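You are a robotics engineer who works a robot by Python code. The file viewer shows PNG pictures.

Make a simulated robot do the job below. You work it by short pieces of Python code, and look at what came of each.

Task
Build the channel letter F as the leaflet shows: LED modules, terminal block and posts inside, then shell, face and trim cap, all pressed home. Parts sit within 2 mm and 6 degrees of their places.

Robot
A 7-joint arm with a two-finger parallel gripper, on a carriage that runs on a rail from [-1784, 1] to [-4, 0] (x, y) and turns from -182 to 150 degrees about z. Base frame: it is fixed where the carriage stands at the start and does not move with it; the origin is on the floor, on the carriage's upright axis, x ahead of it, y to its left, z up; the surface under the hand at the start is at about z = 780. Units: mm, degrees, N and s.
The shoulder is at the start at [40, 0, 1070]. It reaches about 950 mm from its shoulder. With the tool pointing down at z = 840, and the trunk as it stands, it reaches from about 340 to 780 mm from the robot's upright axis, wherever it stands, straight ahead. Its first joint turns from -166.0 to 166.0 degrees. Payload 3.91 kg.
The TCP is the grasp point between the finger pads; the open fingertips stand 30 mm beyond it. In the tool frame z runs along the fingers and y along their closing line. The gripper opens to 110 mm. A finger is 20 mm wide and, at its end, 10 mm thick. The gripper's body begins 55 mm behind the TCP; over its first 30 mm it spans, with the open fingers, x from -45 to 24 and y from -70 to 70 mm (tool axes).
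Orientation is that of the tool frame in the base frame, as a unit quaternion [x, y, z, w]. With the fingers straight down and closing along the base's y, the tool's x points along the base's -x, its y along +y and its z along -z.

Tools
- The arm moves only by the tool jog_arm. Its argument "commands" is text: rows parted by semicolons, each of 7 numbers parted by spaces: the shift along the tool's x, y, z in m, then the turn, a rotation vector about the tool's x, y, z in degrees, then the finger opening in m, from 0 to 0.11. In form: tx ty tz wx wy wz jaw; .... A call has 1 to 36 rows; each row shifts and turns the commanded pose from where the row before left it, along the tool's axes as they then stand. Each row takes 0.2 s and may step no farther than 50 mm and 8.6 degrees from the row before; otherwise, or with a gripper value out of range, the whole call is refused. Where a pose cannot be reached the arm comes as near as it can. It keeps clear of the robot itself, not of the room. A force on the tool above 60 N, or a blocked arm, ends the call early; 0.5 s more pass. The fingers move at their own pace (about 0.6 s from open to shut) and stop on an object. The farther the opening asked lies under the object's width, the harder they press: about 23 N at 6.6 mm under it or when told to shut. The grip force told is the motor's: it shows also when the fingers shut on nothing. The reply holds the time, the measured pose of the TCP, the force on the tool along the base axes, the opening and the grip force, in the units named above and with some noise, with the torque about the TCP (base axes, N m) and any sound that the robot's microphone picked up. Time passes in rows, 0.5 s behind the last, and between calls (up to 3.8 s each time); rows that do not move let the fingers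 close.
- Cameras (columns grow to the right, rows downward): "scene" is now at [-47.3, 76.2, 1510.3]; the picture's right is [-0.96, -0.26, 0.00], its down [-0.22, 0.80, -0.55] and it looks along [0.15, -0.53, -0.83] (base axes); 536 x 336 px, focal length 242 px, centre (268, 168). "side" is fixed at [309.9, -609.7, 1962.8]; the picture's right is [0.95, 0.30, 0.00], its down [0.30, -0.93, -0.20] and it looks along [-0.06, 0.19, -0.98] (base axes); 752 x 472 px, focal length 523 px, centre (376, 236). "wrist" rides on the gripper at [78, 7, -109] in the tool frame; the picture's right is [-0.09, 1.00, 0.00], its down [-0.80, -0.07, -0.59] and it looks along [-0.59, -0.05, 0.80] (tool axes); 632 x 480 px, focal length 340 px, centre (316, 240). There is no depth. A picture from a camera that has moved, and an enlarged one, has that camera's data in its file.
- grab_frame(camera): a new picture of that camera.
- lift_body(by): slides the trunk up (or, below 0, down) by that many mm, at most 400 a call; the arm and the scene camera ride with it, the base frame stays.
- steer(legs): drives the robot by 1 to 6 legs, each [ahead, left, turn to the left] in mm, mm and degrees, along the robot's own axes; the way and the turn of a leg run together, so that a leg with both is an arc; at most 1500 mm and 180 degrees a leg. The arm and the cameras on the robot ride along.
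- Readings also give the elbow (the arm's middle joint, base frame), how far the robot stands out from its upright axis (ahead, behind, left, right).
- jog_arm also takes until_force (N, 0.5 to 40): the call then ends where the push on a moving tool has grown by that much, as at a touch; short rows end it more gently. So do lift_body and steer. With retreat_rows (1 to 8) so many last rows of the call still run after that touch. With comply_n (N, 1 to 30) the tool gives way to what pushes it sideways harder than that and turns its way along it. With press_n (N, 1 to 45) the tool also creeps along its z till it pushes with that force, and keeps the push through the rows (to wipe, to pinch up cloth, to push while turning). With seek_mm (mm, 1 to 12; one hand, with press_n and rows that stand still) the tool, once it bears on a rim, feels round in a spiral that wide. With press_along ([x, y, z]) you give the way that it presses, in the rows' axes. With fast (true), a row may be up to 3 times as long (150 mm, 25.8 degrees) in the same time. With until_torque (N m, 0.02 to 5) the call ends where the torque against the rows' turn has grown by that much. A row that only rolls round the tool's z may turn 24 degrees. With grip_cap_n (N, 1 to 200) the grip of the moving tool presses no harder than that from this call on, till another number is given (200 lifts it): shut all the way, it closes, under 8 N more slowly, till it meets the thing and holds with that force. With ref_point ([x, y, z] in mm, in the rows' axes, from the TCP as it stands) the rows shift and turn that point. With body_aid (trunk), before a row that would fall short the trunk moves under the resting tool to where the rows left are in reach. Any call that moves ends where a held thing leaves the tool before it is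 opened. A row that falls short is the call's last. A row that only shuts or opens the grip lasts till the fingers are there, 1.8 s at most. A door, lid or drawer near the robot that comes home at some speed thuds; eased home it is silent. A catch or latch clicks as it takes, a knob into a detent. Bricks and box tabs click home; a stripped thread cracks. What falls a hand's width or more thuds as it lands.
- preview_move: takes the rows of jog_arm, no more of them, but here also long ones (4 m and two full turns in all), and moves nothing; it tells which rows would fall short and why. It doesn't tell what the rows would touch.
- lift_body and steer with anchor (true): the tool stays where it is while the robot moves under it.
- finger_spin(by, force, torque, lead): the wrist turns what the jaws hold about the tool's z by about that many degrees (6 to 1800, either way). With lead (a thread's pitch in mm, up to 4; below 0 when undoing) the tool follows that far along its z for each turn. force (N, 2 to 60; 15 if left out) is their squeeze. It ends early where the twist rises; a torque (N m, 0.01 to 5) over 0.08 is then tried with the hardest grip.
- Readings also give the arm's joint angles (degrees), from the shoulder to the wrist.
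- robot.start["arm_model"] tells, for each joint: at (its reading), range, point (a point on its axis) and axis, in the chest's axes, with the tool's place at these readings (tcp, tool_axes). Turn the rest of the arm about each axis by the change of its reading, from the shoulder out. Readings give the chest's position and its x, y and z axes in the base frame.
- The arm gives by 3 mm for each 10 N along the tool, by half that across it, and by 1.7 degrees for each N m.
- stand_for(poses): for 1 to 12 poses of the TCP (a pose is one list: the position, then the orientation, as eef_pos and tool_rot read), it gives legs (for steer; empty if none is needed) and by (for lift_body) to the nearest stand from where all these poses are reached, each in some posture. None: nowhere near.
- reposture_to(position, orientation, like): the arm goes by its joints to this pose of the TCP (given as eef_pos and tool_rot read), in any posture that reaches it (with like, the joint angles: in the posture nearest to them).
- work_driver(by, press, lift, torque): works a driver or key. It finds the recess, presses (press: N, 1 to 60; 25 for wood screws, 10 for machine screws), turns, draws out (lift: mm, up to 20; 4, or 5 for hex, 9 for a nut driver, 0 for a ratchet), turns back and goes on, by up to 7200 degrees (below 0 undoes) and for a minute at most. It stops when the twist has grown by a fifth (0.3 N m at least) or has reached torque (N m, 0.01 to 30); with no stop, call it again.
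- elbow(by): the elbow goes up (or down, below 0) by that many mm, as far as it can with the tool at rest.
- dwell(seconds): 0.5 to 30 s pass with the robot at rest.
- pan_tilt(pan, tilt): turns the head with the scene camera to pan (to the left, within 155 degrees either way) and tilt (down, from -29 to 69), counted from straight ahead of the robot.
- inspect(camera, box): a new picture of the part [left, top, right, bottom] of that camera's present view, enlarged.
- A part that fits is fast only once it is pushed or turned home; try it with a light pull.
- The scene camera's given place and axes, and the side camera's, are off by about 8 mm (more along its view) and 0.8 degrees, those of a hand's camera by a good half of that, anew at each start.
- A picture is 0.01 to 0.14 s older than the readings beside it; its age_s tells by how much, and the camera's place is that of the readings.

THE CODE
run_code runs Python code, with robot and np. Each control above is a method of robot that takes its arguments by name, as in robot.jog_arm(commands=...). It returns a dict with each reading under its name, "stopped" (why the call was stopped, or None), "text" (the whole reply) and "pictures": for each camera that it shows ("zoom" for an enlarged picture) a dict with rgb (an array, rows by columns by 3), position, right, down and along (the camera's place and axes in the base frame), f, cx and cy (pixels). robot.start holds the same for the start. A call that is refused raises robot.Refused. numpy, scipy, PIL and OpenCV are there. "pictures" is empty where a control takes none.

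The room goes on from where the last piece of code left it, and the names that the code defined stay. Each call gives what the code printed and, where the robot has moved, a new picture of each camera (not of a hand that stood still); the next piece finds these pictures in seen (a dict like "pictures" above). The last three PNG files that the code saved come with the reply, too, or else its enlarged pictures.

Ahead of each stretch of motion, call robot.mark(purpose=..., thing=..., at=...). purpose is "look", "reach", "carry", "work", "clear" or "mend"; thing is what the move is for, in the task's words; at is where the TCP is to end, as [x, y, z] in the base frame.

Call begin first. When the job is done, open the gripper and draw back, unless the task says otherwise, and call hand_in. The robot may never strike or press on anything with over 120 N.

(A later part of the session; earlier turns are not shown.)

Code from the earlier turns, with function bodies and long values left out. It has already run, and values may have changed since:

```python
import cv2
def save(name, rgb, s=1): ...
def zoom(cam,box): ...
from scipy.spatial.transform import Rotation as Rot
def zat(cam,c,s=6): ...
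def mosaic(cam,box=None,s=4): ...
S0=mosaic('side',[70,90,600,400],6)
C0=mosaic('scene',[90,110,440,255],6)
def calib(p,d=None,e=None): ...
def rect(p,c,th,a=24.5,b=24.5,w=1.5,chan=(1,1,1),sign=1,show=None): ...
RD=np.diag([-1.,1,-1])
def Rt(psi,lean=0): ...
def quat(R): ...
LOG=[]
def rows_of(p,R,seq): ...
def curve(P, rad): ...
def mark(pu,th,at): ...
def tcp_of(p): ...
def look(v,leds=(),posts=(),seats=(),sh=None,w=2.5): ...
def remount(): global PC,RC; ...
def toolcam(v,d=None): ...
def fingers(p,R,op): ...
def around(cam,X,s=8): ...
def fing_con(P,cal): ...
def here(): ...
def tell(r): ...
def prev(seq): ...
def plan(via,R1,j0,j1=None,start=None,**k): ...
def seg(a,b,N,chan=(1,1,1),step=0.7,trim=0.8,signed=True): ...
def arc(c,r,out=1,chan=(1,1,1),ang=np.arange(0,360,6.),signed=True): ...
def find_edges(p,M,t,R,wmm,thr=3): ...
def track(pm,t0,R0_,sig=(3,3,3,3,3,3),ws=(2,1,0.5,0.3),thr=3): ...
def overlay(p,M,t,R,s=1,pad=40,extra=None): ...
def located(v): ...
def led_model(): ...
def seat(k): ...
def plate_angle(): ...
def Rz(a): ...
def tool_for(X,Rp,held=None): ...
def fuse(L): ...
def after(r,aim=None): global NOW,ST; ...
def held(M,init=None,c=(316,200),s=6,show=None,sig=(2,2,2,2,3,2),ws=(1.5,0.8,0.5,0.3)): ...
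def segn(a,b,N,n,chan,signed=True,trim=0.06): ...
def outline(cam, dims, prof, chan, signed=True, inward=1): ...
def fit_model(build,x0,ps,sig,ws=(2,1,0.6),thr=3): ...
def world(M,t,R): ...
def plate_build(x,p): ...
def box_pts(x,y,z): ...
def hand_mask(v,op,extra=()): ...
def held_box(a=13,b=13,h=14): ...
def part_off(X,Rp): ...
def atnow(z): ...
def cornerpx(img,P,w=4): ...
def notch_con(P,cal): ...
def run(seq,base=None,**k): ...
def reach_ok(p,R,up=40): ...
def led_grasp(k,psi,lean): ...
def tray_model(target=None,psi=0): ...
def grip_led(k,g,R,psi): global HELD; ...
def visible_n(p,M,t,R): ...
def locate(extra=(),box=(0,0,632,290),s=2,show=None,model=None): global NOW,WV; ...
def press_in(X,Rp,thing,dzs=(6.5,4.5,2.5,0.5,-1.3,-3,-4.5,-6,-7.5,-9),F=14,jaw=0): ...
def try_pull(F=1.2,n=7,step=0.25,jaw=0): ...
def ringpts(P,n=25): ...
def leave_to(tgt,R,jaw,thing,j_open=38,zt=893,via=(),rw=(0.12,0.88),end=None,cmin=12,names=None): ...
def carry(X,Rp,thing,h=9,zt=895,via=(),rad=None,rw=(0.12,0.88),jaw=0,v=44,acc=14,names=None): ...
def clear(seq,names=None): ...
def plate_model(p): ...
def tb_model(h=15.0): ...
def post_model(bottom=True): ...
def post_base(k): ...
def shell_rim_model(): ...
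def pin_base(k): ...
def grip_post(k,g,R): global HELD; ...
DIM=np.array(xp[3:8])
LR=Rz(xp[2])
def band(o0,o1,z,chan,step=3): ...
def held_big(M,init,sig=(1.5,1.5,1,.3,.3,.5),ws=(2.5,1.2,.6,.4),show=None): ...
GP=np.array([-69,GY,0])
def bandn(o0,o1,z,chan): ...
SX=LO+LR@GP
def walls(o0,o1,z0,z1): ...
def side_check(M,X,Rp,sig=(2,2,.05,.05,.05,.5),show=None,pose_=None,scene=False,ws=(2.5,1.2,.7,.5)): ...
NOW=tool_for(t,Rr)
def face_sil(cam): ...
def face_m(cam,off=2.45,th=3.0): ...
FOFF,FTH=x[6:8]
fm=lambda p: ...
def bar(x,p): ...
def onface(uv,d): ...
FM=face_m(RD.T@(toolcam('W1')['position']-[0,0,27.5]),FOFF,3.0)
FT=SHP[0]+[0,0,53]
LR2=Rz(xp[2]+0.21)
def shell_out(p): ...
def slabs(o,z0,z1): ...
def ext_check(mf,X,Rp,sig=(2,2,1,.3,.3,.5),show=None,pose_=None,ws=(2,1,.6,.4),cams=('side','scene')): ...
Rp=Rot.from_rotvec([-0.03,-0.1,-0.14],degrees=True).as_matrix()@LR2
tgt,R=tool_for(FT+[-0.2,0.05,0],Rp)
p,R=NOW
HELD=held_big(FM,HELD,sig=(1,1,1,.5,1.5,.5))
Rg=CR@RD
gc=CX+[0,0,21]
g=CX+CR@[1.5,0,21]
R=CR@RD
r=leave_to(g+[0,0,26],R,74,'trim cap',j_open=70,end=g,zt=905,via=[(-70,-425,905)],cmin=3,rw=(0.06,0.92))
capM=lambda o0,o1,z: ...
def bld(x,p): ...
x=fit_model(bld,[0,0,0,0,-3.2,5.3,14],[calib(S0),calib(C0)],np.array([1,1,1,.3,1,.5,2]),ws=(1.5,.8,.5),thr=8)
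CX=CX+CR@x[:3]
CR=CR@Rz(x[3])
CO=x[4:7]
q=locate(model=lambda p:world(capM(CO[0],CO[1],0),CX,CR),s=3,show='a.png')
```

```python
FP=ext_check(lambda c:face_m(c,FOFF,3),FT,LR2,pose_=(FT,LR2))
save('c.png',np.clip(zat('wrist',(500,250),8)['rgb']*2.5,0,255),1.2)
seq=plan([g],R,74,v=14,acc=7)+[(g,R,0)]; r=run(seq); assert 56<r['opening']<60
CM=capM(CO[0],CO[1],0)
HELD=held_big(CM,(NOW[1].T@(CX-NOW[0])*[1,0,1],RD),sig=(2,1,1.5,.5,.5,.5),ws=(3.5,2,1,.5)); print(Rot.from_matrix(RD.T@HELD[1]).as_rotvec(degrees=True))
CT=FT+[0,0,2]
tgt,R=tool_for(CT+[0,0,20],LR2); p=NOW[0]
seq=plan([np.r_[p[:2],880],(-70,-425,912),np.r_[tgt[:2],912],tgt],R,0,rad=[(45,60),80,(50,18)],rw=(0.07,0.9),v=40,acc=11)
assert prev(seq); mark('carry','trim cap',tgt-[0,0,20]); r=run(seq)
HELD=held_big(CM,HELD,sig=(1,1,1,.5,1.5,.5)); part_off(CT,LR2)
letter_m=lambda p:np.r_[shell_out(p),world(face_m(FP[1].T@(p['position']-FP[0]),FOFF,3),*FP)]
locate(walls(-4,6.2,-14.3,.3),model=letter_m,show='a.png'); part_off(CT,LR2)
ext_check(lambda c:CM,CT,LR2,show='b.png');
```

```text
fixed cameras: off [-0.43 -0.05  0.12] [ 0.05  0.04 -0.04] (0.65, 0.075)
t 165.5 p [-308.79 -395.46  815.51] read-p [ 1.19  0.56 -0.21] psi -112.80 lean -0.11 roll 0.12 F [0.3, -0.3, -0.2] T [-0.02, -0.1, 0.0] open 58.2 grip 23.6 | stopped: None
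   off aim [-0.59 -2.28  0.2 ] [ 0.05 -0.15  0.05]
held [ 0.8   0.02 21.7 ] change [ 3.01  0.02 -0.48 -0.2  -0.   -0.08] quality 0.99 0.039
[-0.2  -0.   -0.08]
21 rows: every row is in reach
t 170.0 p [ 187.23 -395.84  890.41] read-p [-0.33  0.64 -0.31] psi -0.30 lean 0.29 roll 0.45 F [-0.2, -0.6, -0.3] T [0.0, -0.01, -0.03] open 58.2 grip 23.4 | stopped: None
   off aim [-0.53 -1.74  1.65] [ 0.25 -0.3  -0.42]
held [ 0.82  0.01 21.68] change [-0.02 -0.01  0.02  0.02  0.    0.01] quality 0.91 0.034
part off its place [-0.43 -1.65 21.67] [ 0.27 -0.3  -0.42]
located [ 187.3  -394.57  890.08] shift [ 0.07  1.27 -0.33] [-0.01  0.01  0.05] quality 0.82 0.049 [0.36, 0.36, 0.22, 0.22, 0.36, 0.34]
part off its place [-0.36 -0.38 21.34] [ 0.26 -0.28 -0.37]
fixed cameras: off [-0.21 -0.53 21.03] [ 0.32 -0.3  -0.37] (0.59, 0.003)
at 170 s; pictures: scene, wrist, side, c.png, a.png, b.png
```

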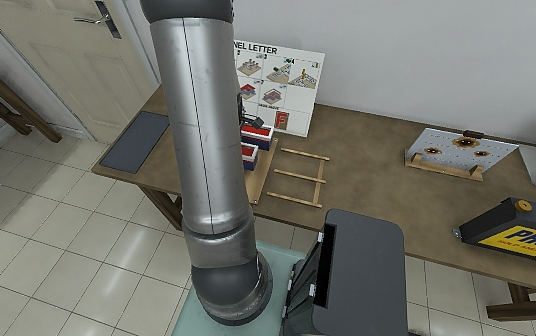

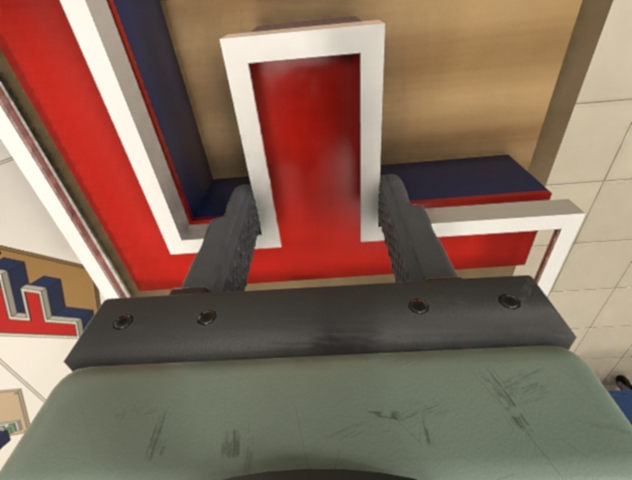

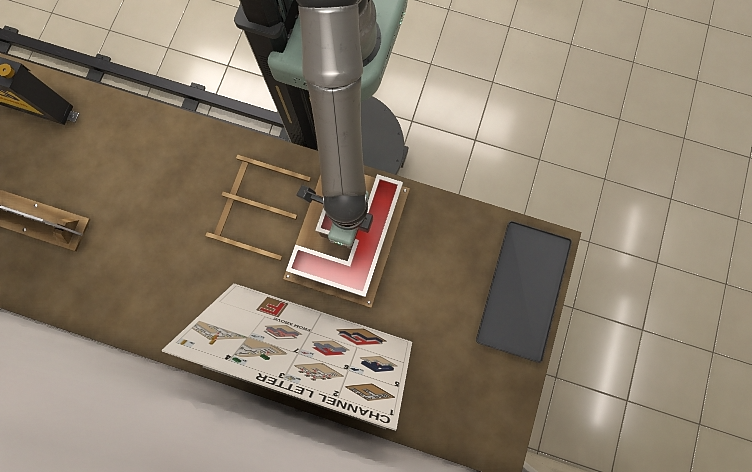

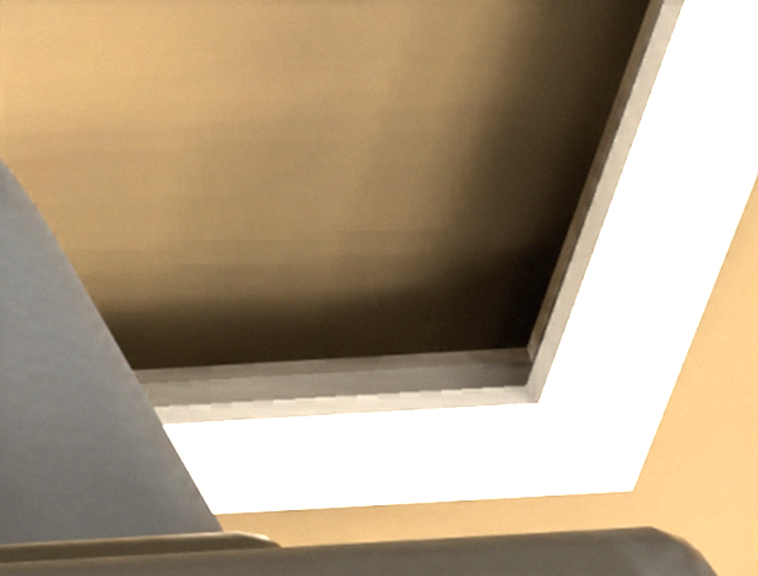

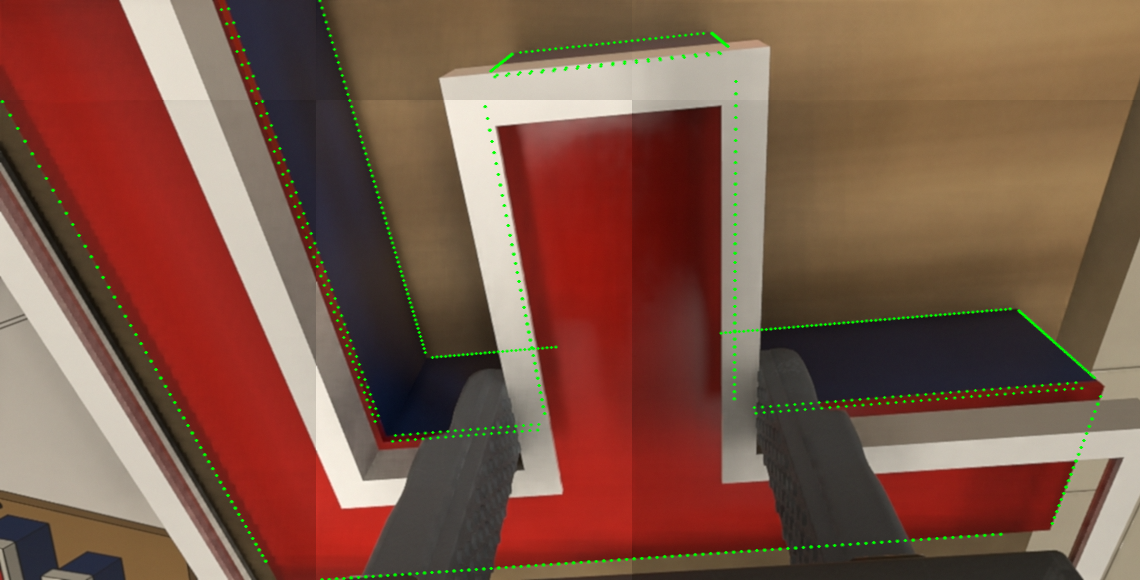

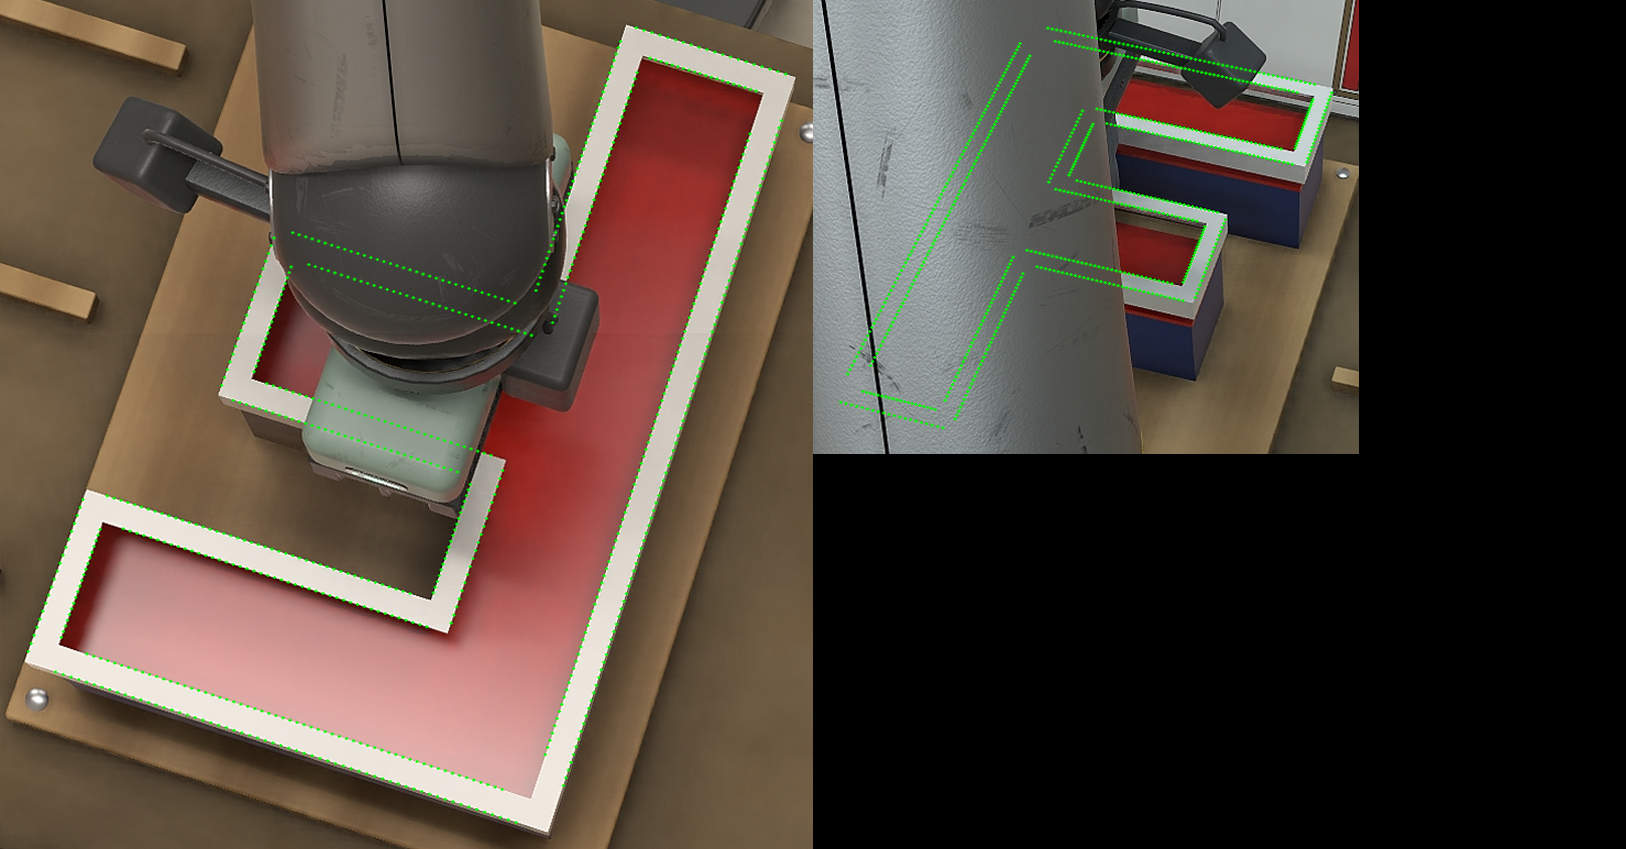

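```python
tgt,R=tool_for(CT+[-0.2,0,14.5],LR2)
r=run(plan([tgt],R,0,v=3,acc=3))
locate(walls(-4,6.2,-14.3,.3),model=letter_m); part_off(CT,LR2)
CP=ext_check(lambda c:CM,CT,LR2); save('a.png',zat('wrist',(500,200),4)['rgb'],1)
```

```text
t 171.1 p [ 187.7  -394.89  883.02] read-p [-0.7  -1.61 -0.22] psi 0.20 lean -0.07 roll 0.02 F [-0.3, -0.1, -1.0] T [0.0, -0.02, 0.02] open 58.2 grip 23.1 | stopped: None
   off aim [ 0.26 -1.6  -0.44] [-0.32  0.13  0.16]
located [ 187.55 -395.18  882.65] shift [-0.1  -0.26 -0.37] [ 0.06 -0.09  0.21] quality 0.95 0.018 [0.2, 0.2, 0.2, 0.2, 0.2, 0.2]
part off its place [-0.22 -1.14 13.9 ] [-0.1  -0.03  0.29]
fixed cameras: off [-0.05 -0.89 14.04] [-0.24  0.13  0.18] (0.59, 0.007)
at 171 s; pictures: scene, wrist, side, a.png
```

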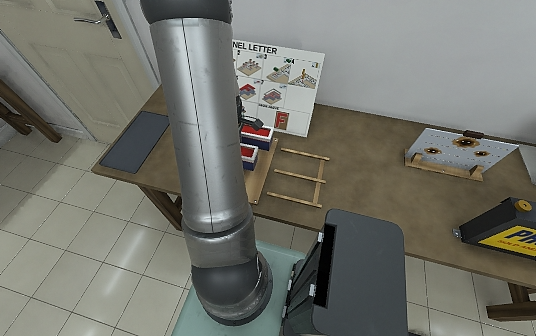

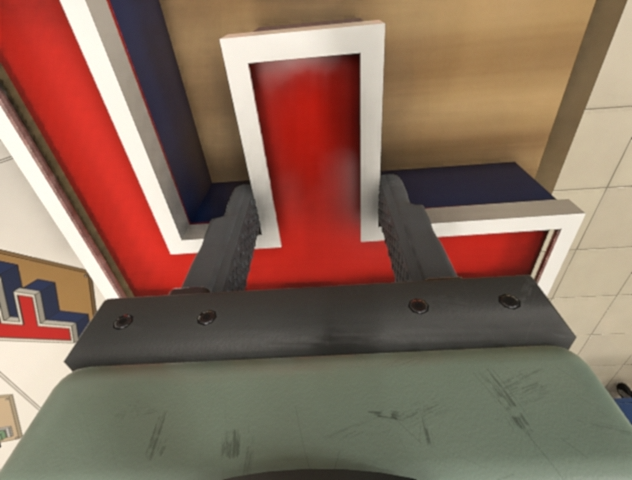

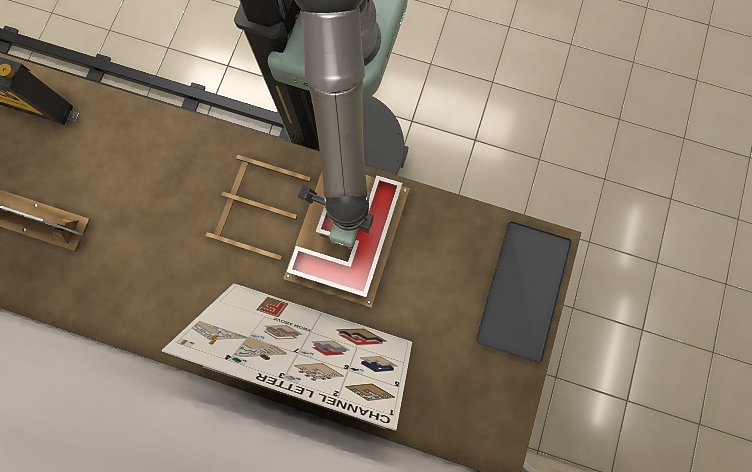

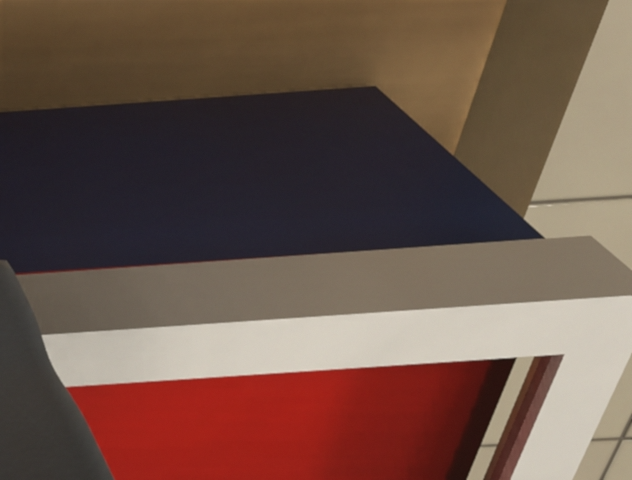

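```python
NOW=tool_for(*CP)
Rp=Rot.from_rotvec([-0.1,0.04,0.08],degrees=True).as_matrix()@LR2
tgt,R=tool_for(CT+[-0.15,0.05,0],Rp); mark('work','trim cap',tgt)
r=run([(tgt+[0,0,dz],R,0) for dz in (13.3,12.2,11,9.5,7.5,5.5,3.5,1.5,-0.2,-1.8,-3.3,-4.8)],until_force=8)
CP=ext_check(lambda c:CM,CT,LR2,sig=(2,2,2,1,1,.5),ws=(3,2,1,.5)); part_off(CT,LR2); save('a.png',zat('wrist',(500,200),4)['rgb'],1)
```

```text
t 173.9 p [ 187.9  -395.15  868.61] read-p [ 0.3   0.15 -0.31] psi 0.23 lean -0.12 roll 0.11 F [-0.1, -0.6, 1.6] T [0.12, 0.2, -0.09] open 58.2 grip 23.2 | stopped: stopped in row 12: the force on the tool changed by as much as was asked; the commanded pose now lies on the row's line, as far along as the tool got
   > heard: snap
   > stopped in row 12: the force on the tool changed by as much as was asked; the commanded pose now lies on the row's line, as far along as the tool got
   off aim [ 0.26 -1.15  4.66] [0.03 0.08 0.03]
fixed cameras: off [-0.01 -0.08  0.11] [0.07 0.11 0.16] (0.59, 0.077)
part off its place [ 0.08 -1.09 -0.13] [-0.07  0.12  0.11]
at 174 s; pictures: scene, wrist, side, a.png
```

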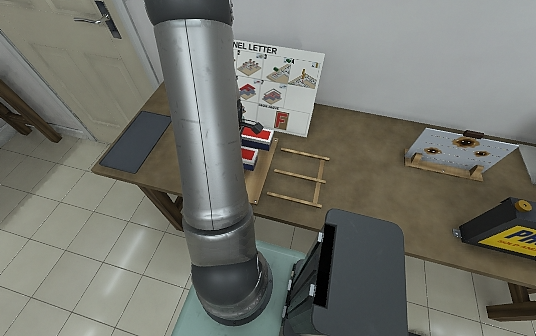

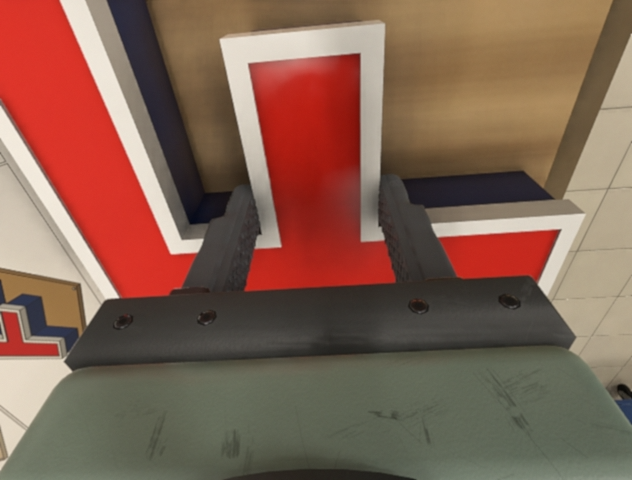

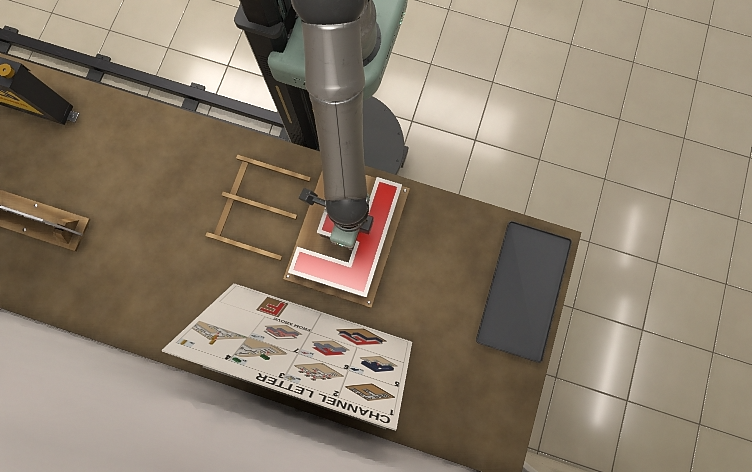

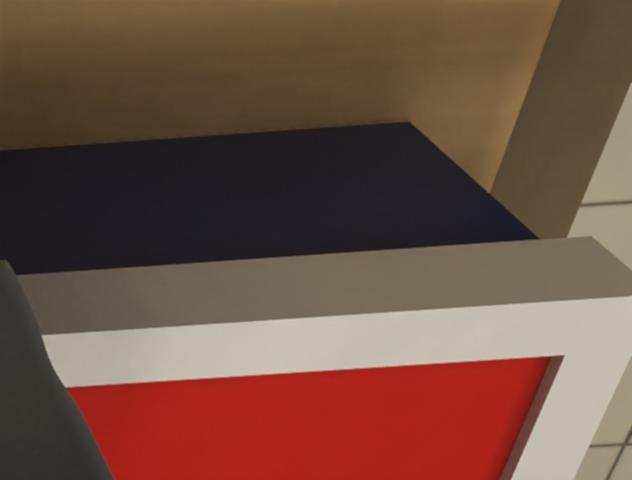

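```python
NOW=tool_for(*CP); p,R=NOW
r=run([(p+[0,0,dz],R,0) for dz in (-2.5,-5,-7,-9,-11)],until_force=17); assert 'pop' not in r['text']
h=try_pull(F=2.5,n=10,step=0.3); print('holds',h)
CP=ext_check(lambda c:CM,CT,LR2,sig=(2,2,2,1,1,.5),pose_=CP)
```

```text
t 175.3 p [ 187.9  -395.15  868.61] read-p [ 0.3   0.15 -0.31] psi 0.23 lean -0.12 roll 0.11 F [-0.3, 1.2, 2.6] T [0.13, -0.11, 0.14] open 58.2 grip 23.3 | stopped: stopped in row 4: the force on the tool changed by as much as was asked; the commanded pose now lies on the row's line, as far along as the tool got
   > stopped in row 4: the force on the tool changed by as much as was asked; the commanded pose now lies on the row's line, as far along as the tool got
   off aim [ 0.09 -0.97 10.76] [-0.14  0.   -0.06]
t 176.6 p [ 187.9  -395.15  868.61] read-p [ 0.3   0.15 -0.31] psi 0.23 lean -0.12 roll 0.11 F [-1.2, 0.4, 0.3] T [0.15, 0.22, -0.11] open 58.2 grip 23.0 | stopped: stopped in row 4: the force on the tool changed by as much as was asked; the commanded pose now lies on the row's line, as far along as the tool got
   > stopped in row 4: the force on the tool changed by as much as was asked; the commanded pose now lies on the row's line, as far along as the tool got
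   off aim [ 0. -0. -3.] [-0. -0.  0.]
holds True
fixed cameras: off [ 0.   -0.1   0.17] [0.07 0.13 0.16] (0.59, 0.086)
at 177 s; pictures: scene, wrist, side, 962_zoom.png, 964_zoom.png, 965_zoom.png
```

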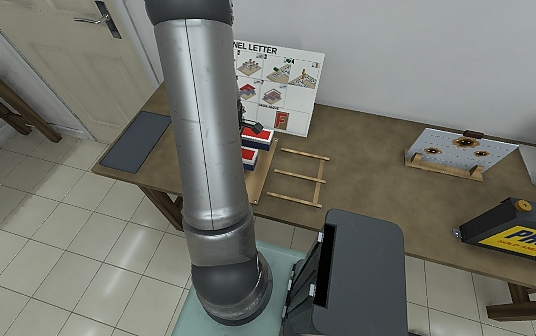

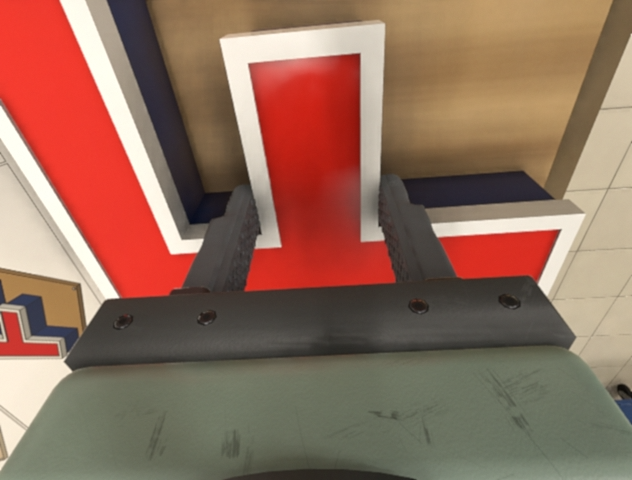

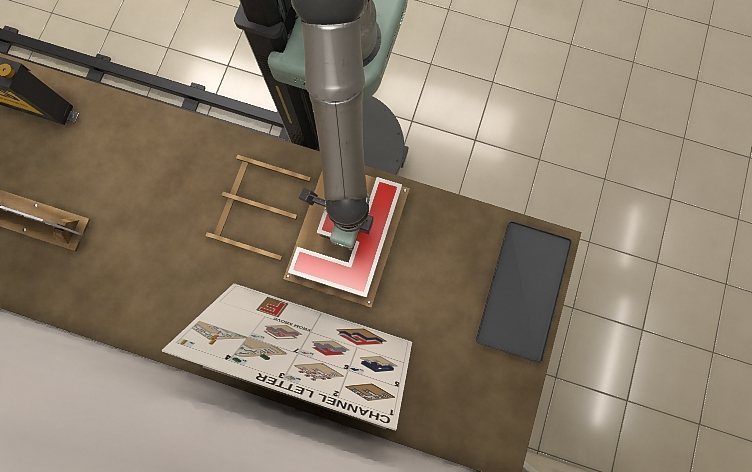

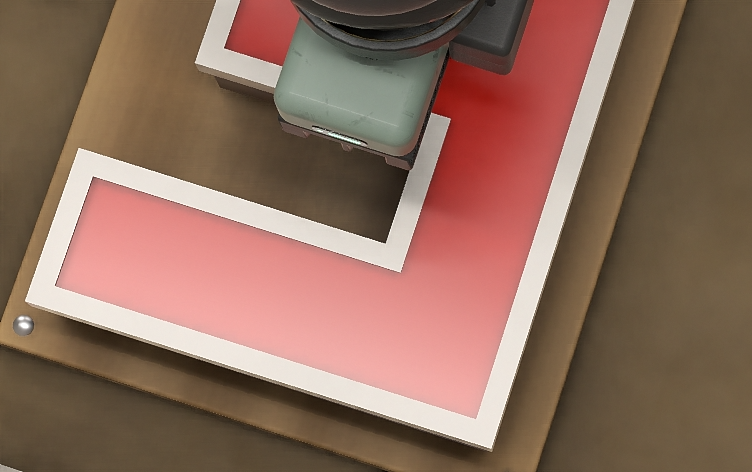

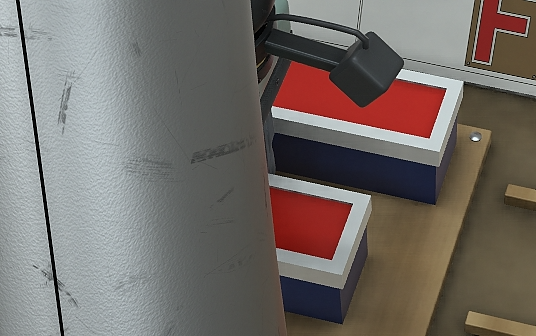

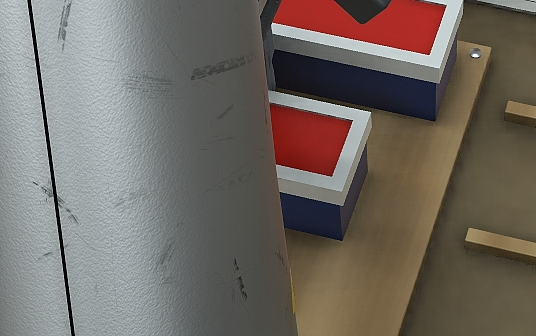

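```python
h=try_pull(F=2.2,n=10,step=0.3); print('holds',h); assert h
p,R=NOW; tgt=np.array([420.,-360,1010]); mark('clear','trim cap',tgt)
seq=[(p,R,76)]+plan([p+[0,0,90],tgt],R,76,110,rad=[(55,90)],jw=(0.2,0.7))
assert prev(seq); r=run(seq)
CP=ext_check(lambda c:CM,CT,LR2,sig=(2,2,2,1,1,.5),pose_=CP,show='a.png')
print('cap against plate',CP[0]-(SX+[0,0,55]),Rot.from_matrix(CP[1]@LR.T).as_rotvec(degrees=True))
save('b.png',zoom('scene',[195,115,300,210])['rgb'],2)
S9=mosaic('side',[70,90,600,400],2); a=cv2.resize(S0['rgb'],S9['rgb'].shape[1::-1],interpolation=cv2.INTER_AREA); save('c.png',(a/2+S9['rgb']/2))
```

```text
t 177.7 p [ 187.9  -395.14  868.61] read-p [ 0.3   0.14 -0.31] psi 0.23 lean -0.12 roll 0.11 F [-0.9, 1.2, 3.2] T [-0.23, 0.0, -0.01] open 58.2 grip 22.5 | stopped: stopped in row 3: the force on the tool changed by as much as was asked; the commanded pose now lies on the row's line, as far along as the tool got
   > stopped in row 3: the force on the tool changed by as much as was asked; the commanded pose now lies on the row's line, as far along as the tool got
   off aim [-0.    0.02 -3.  ] [ 0.01  0.   -0.  ]
holds True
11 rows: every row is in reach
t 180.6 p [ 420.24 -359.68 1009.91] read-p [0.16 0.88 0.09] psi 0.18 lean -0.16 roll 0.16 F [-0.4, -0.4, 0.0] T [-0.01, 0.03, 0.0] open 109.7 grip 0.2 | stopped: None
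   off aim [ 0.49  0.64 -0.19] [ 0.1   0.09 -0.1 ]
fixed cameras: off [-0.01 -0.09  0.19] [0.03 0.07 0.16] (0.93, 0.005)
cap against plate [-0.1  -0.17  0.19] [0.03 0.07 0.37]
at 181 s; pictures: scene, wrist, side, a.png, b.png, c.png
```

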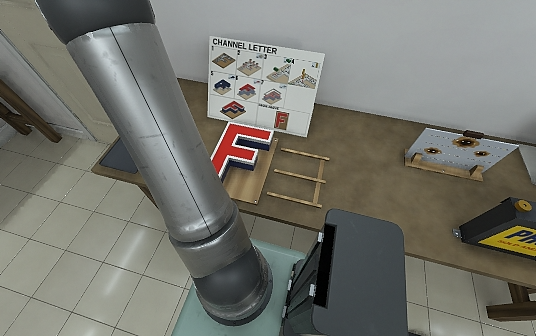

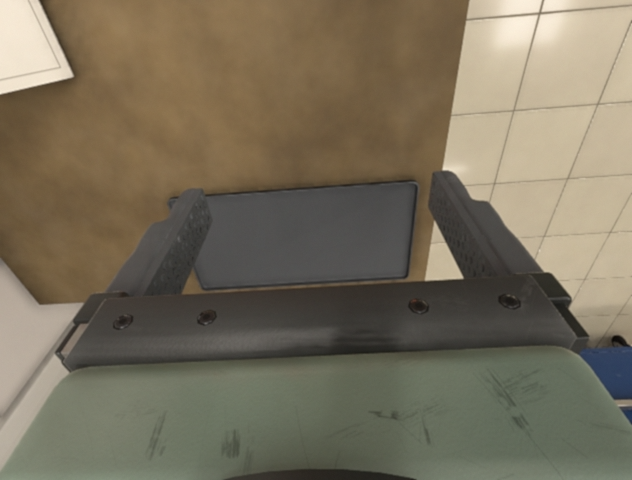

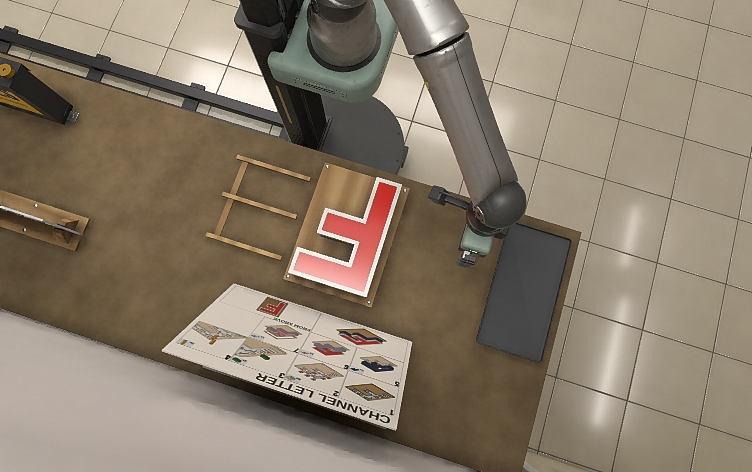

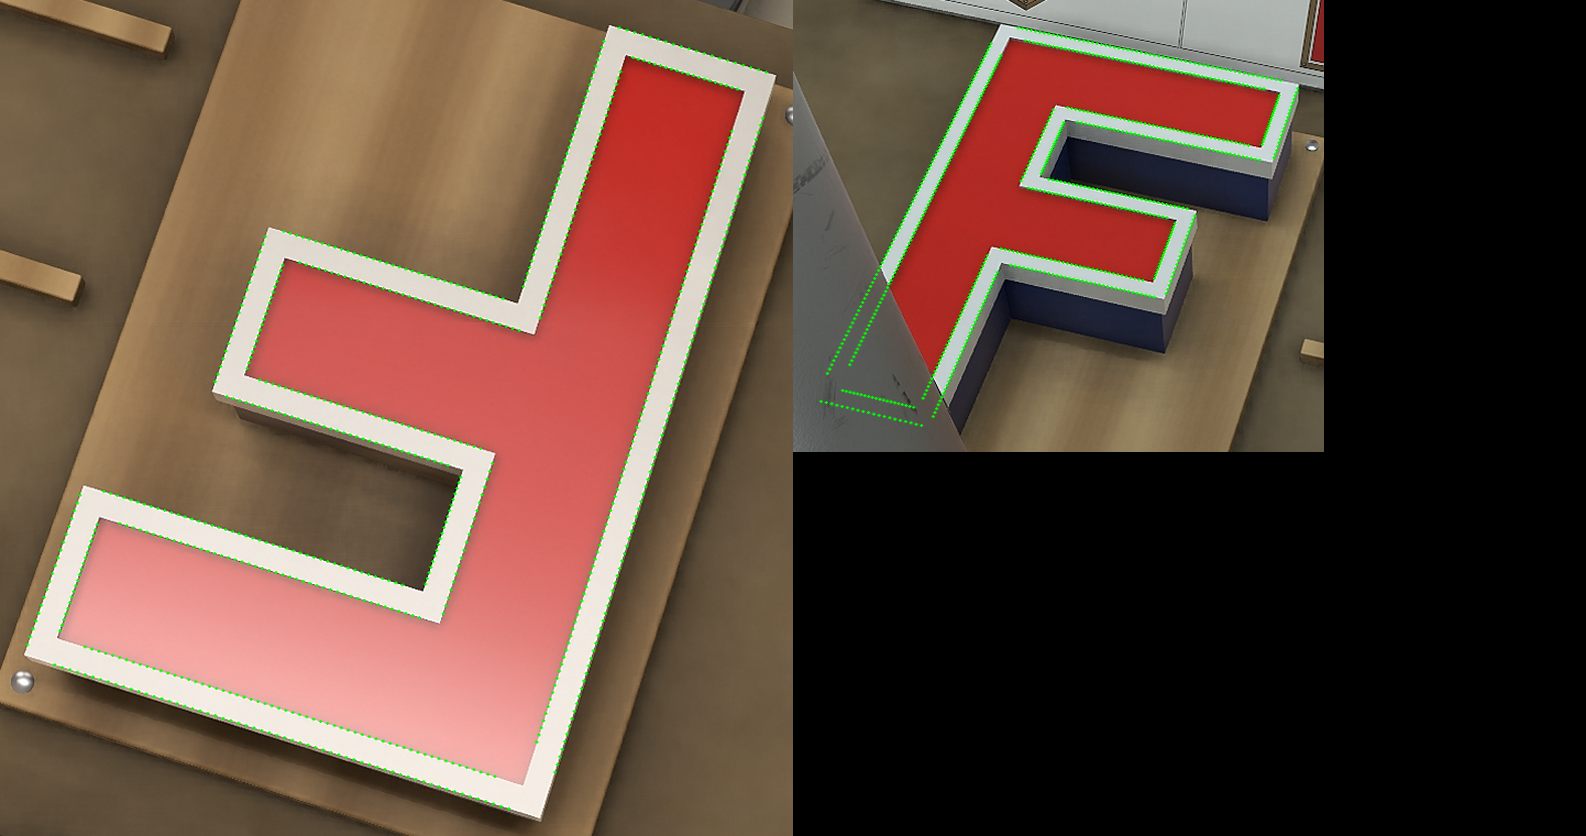

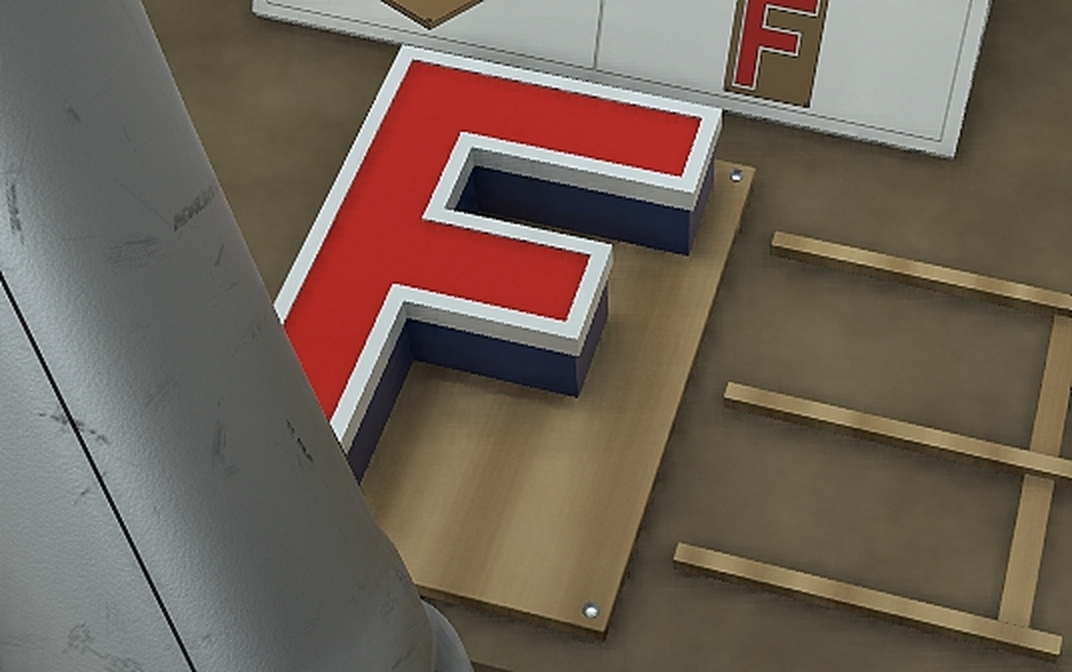

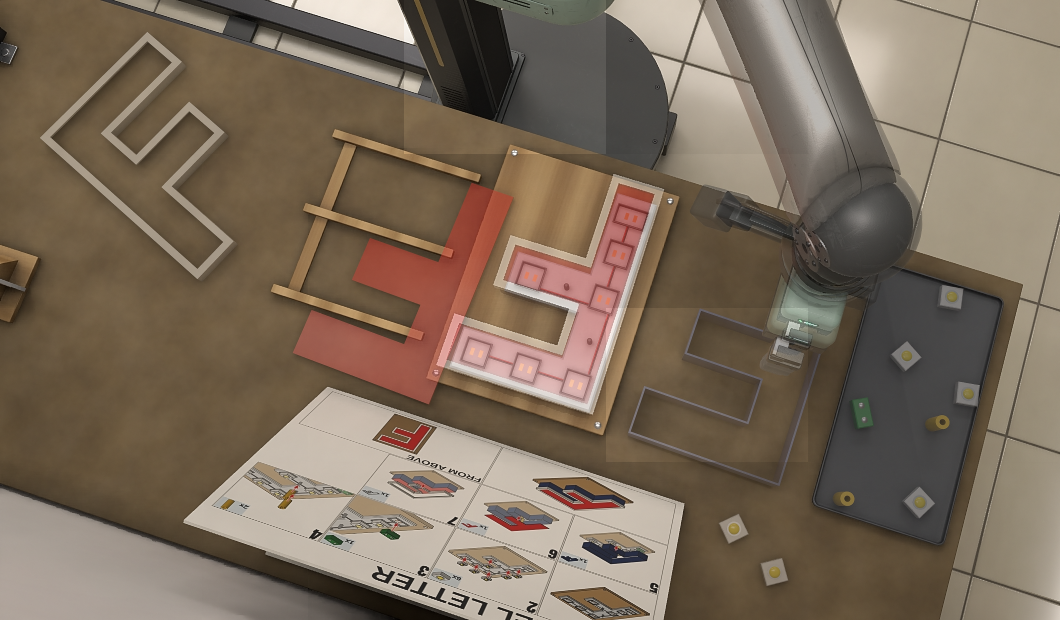

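```python
print([(l['time_s'],x) for l in LOG for x in l['text'].split('\n') if 'heard' in x])
```

```text
[(14.1, 'heard: snap'), (15.0, 'heard: pop'), (18.9, 'heard: snap'), (22.4, 'heard: pop'), (25.7, 'heard: snap'), (38.9, 'heard: snap'), (51.5, 'heard: snap'), (63.5, 'heard: snap'), (75.9, 'heard: snap'), (88.3, 'heard: snap'), (100.4, 'heard: snap'), (144.1, 'heard: snap'), (173.9, 'heard: snap')]
at 181 s; pictures: none, as the robot has not moved
```

Request:
hand_in()

```text
Handed in.
```

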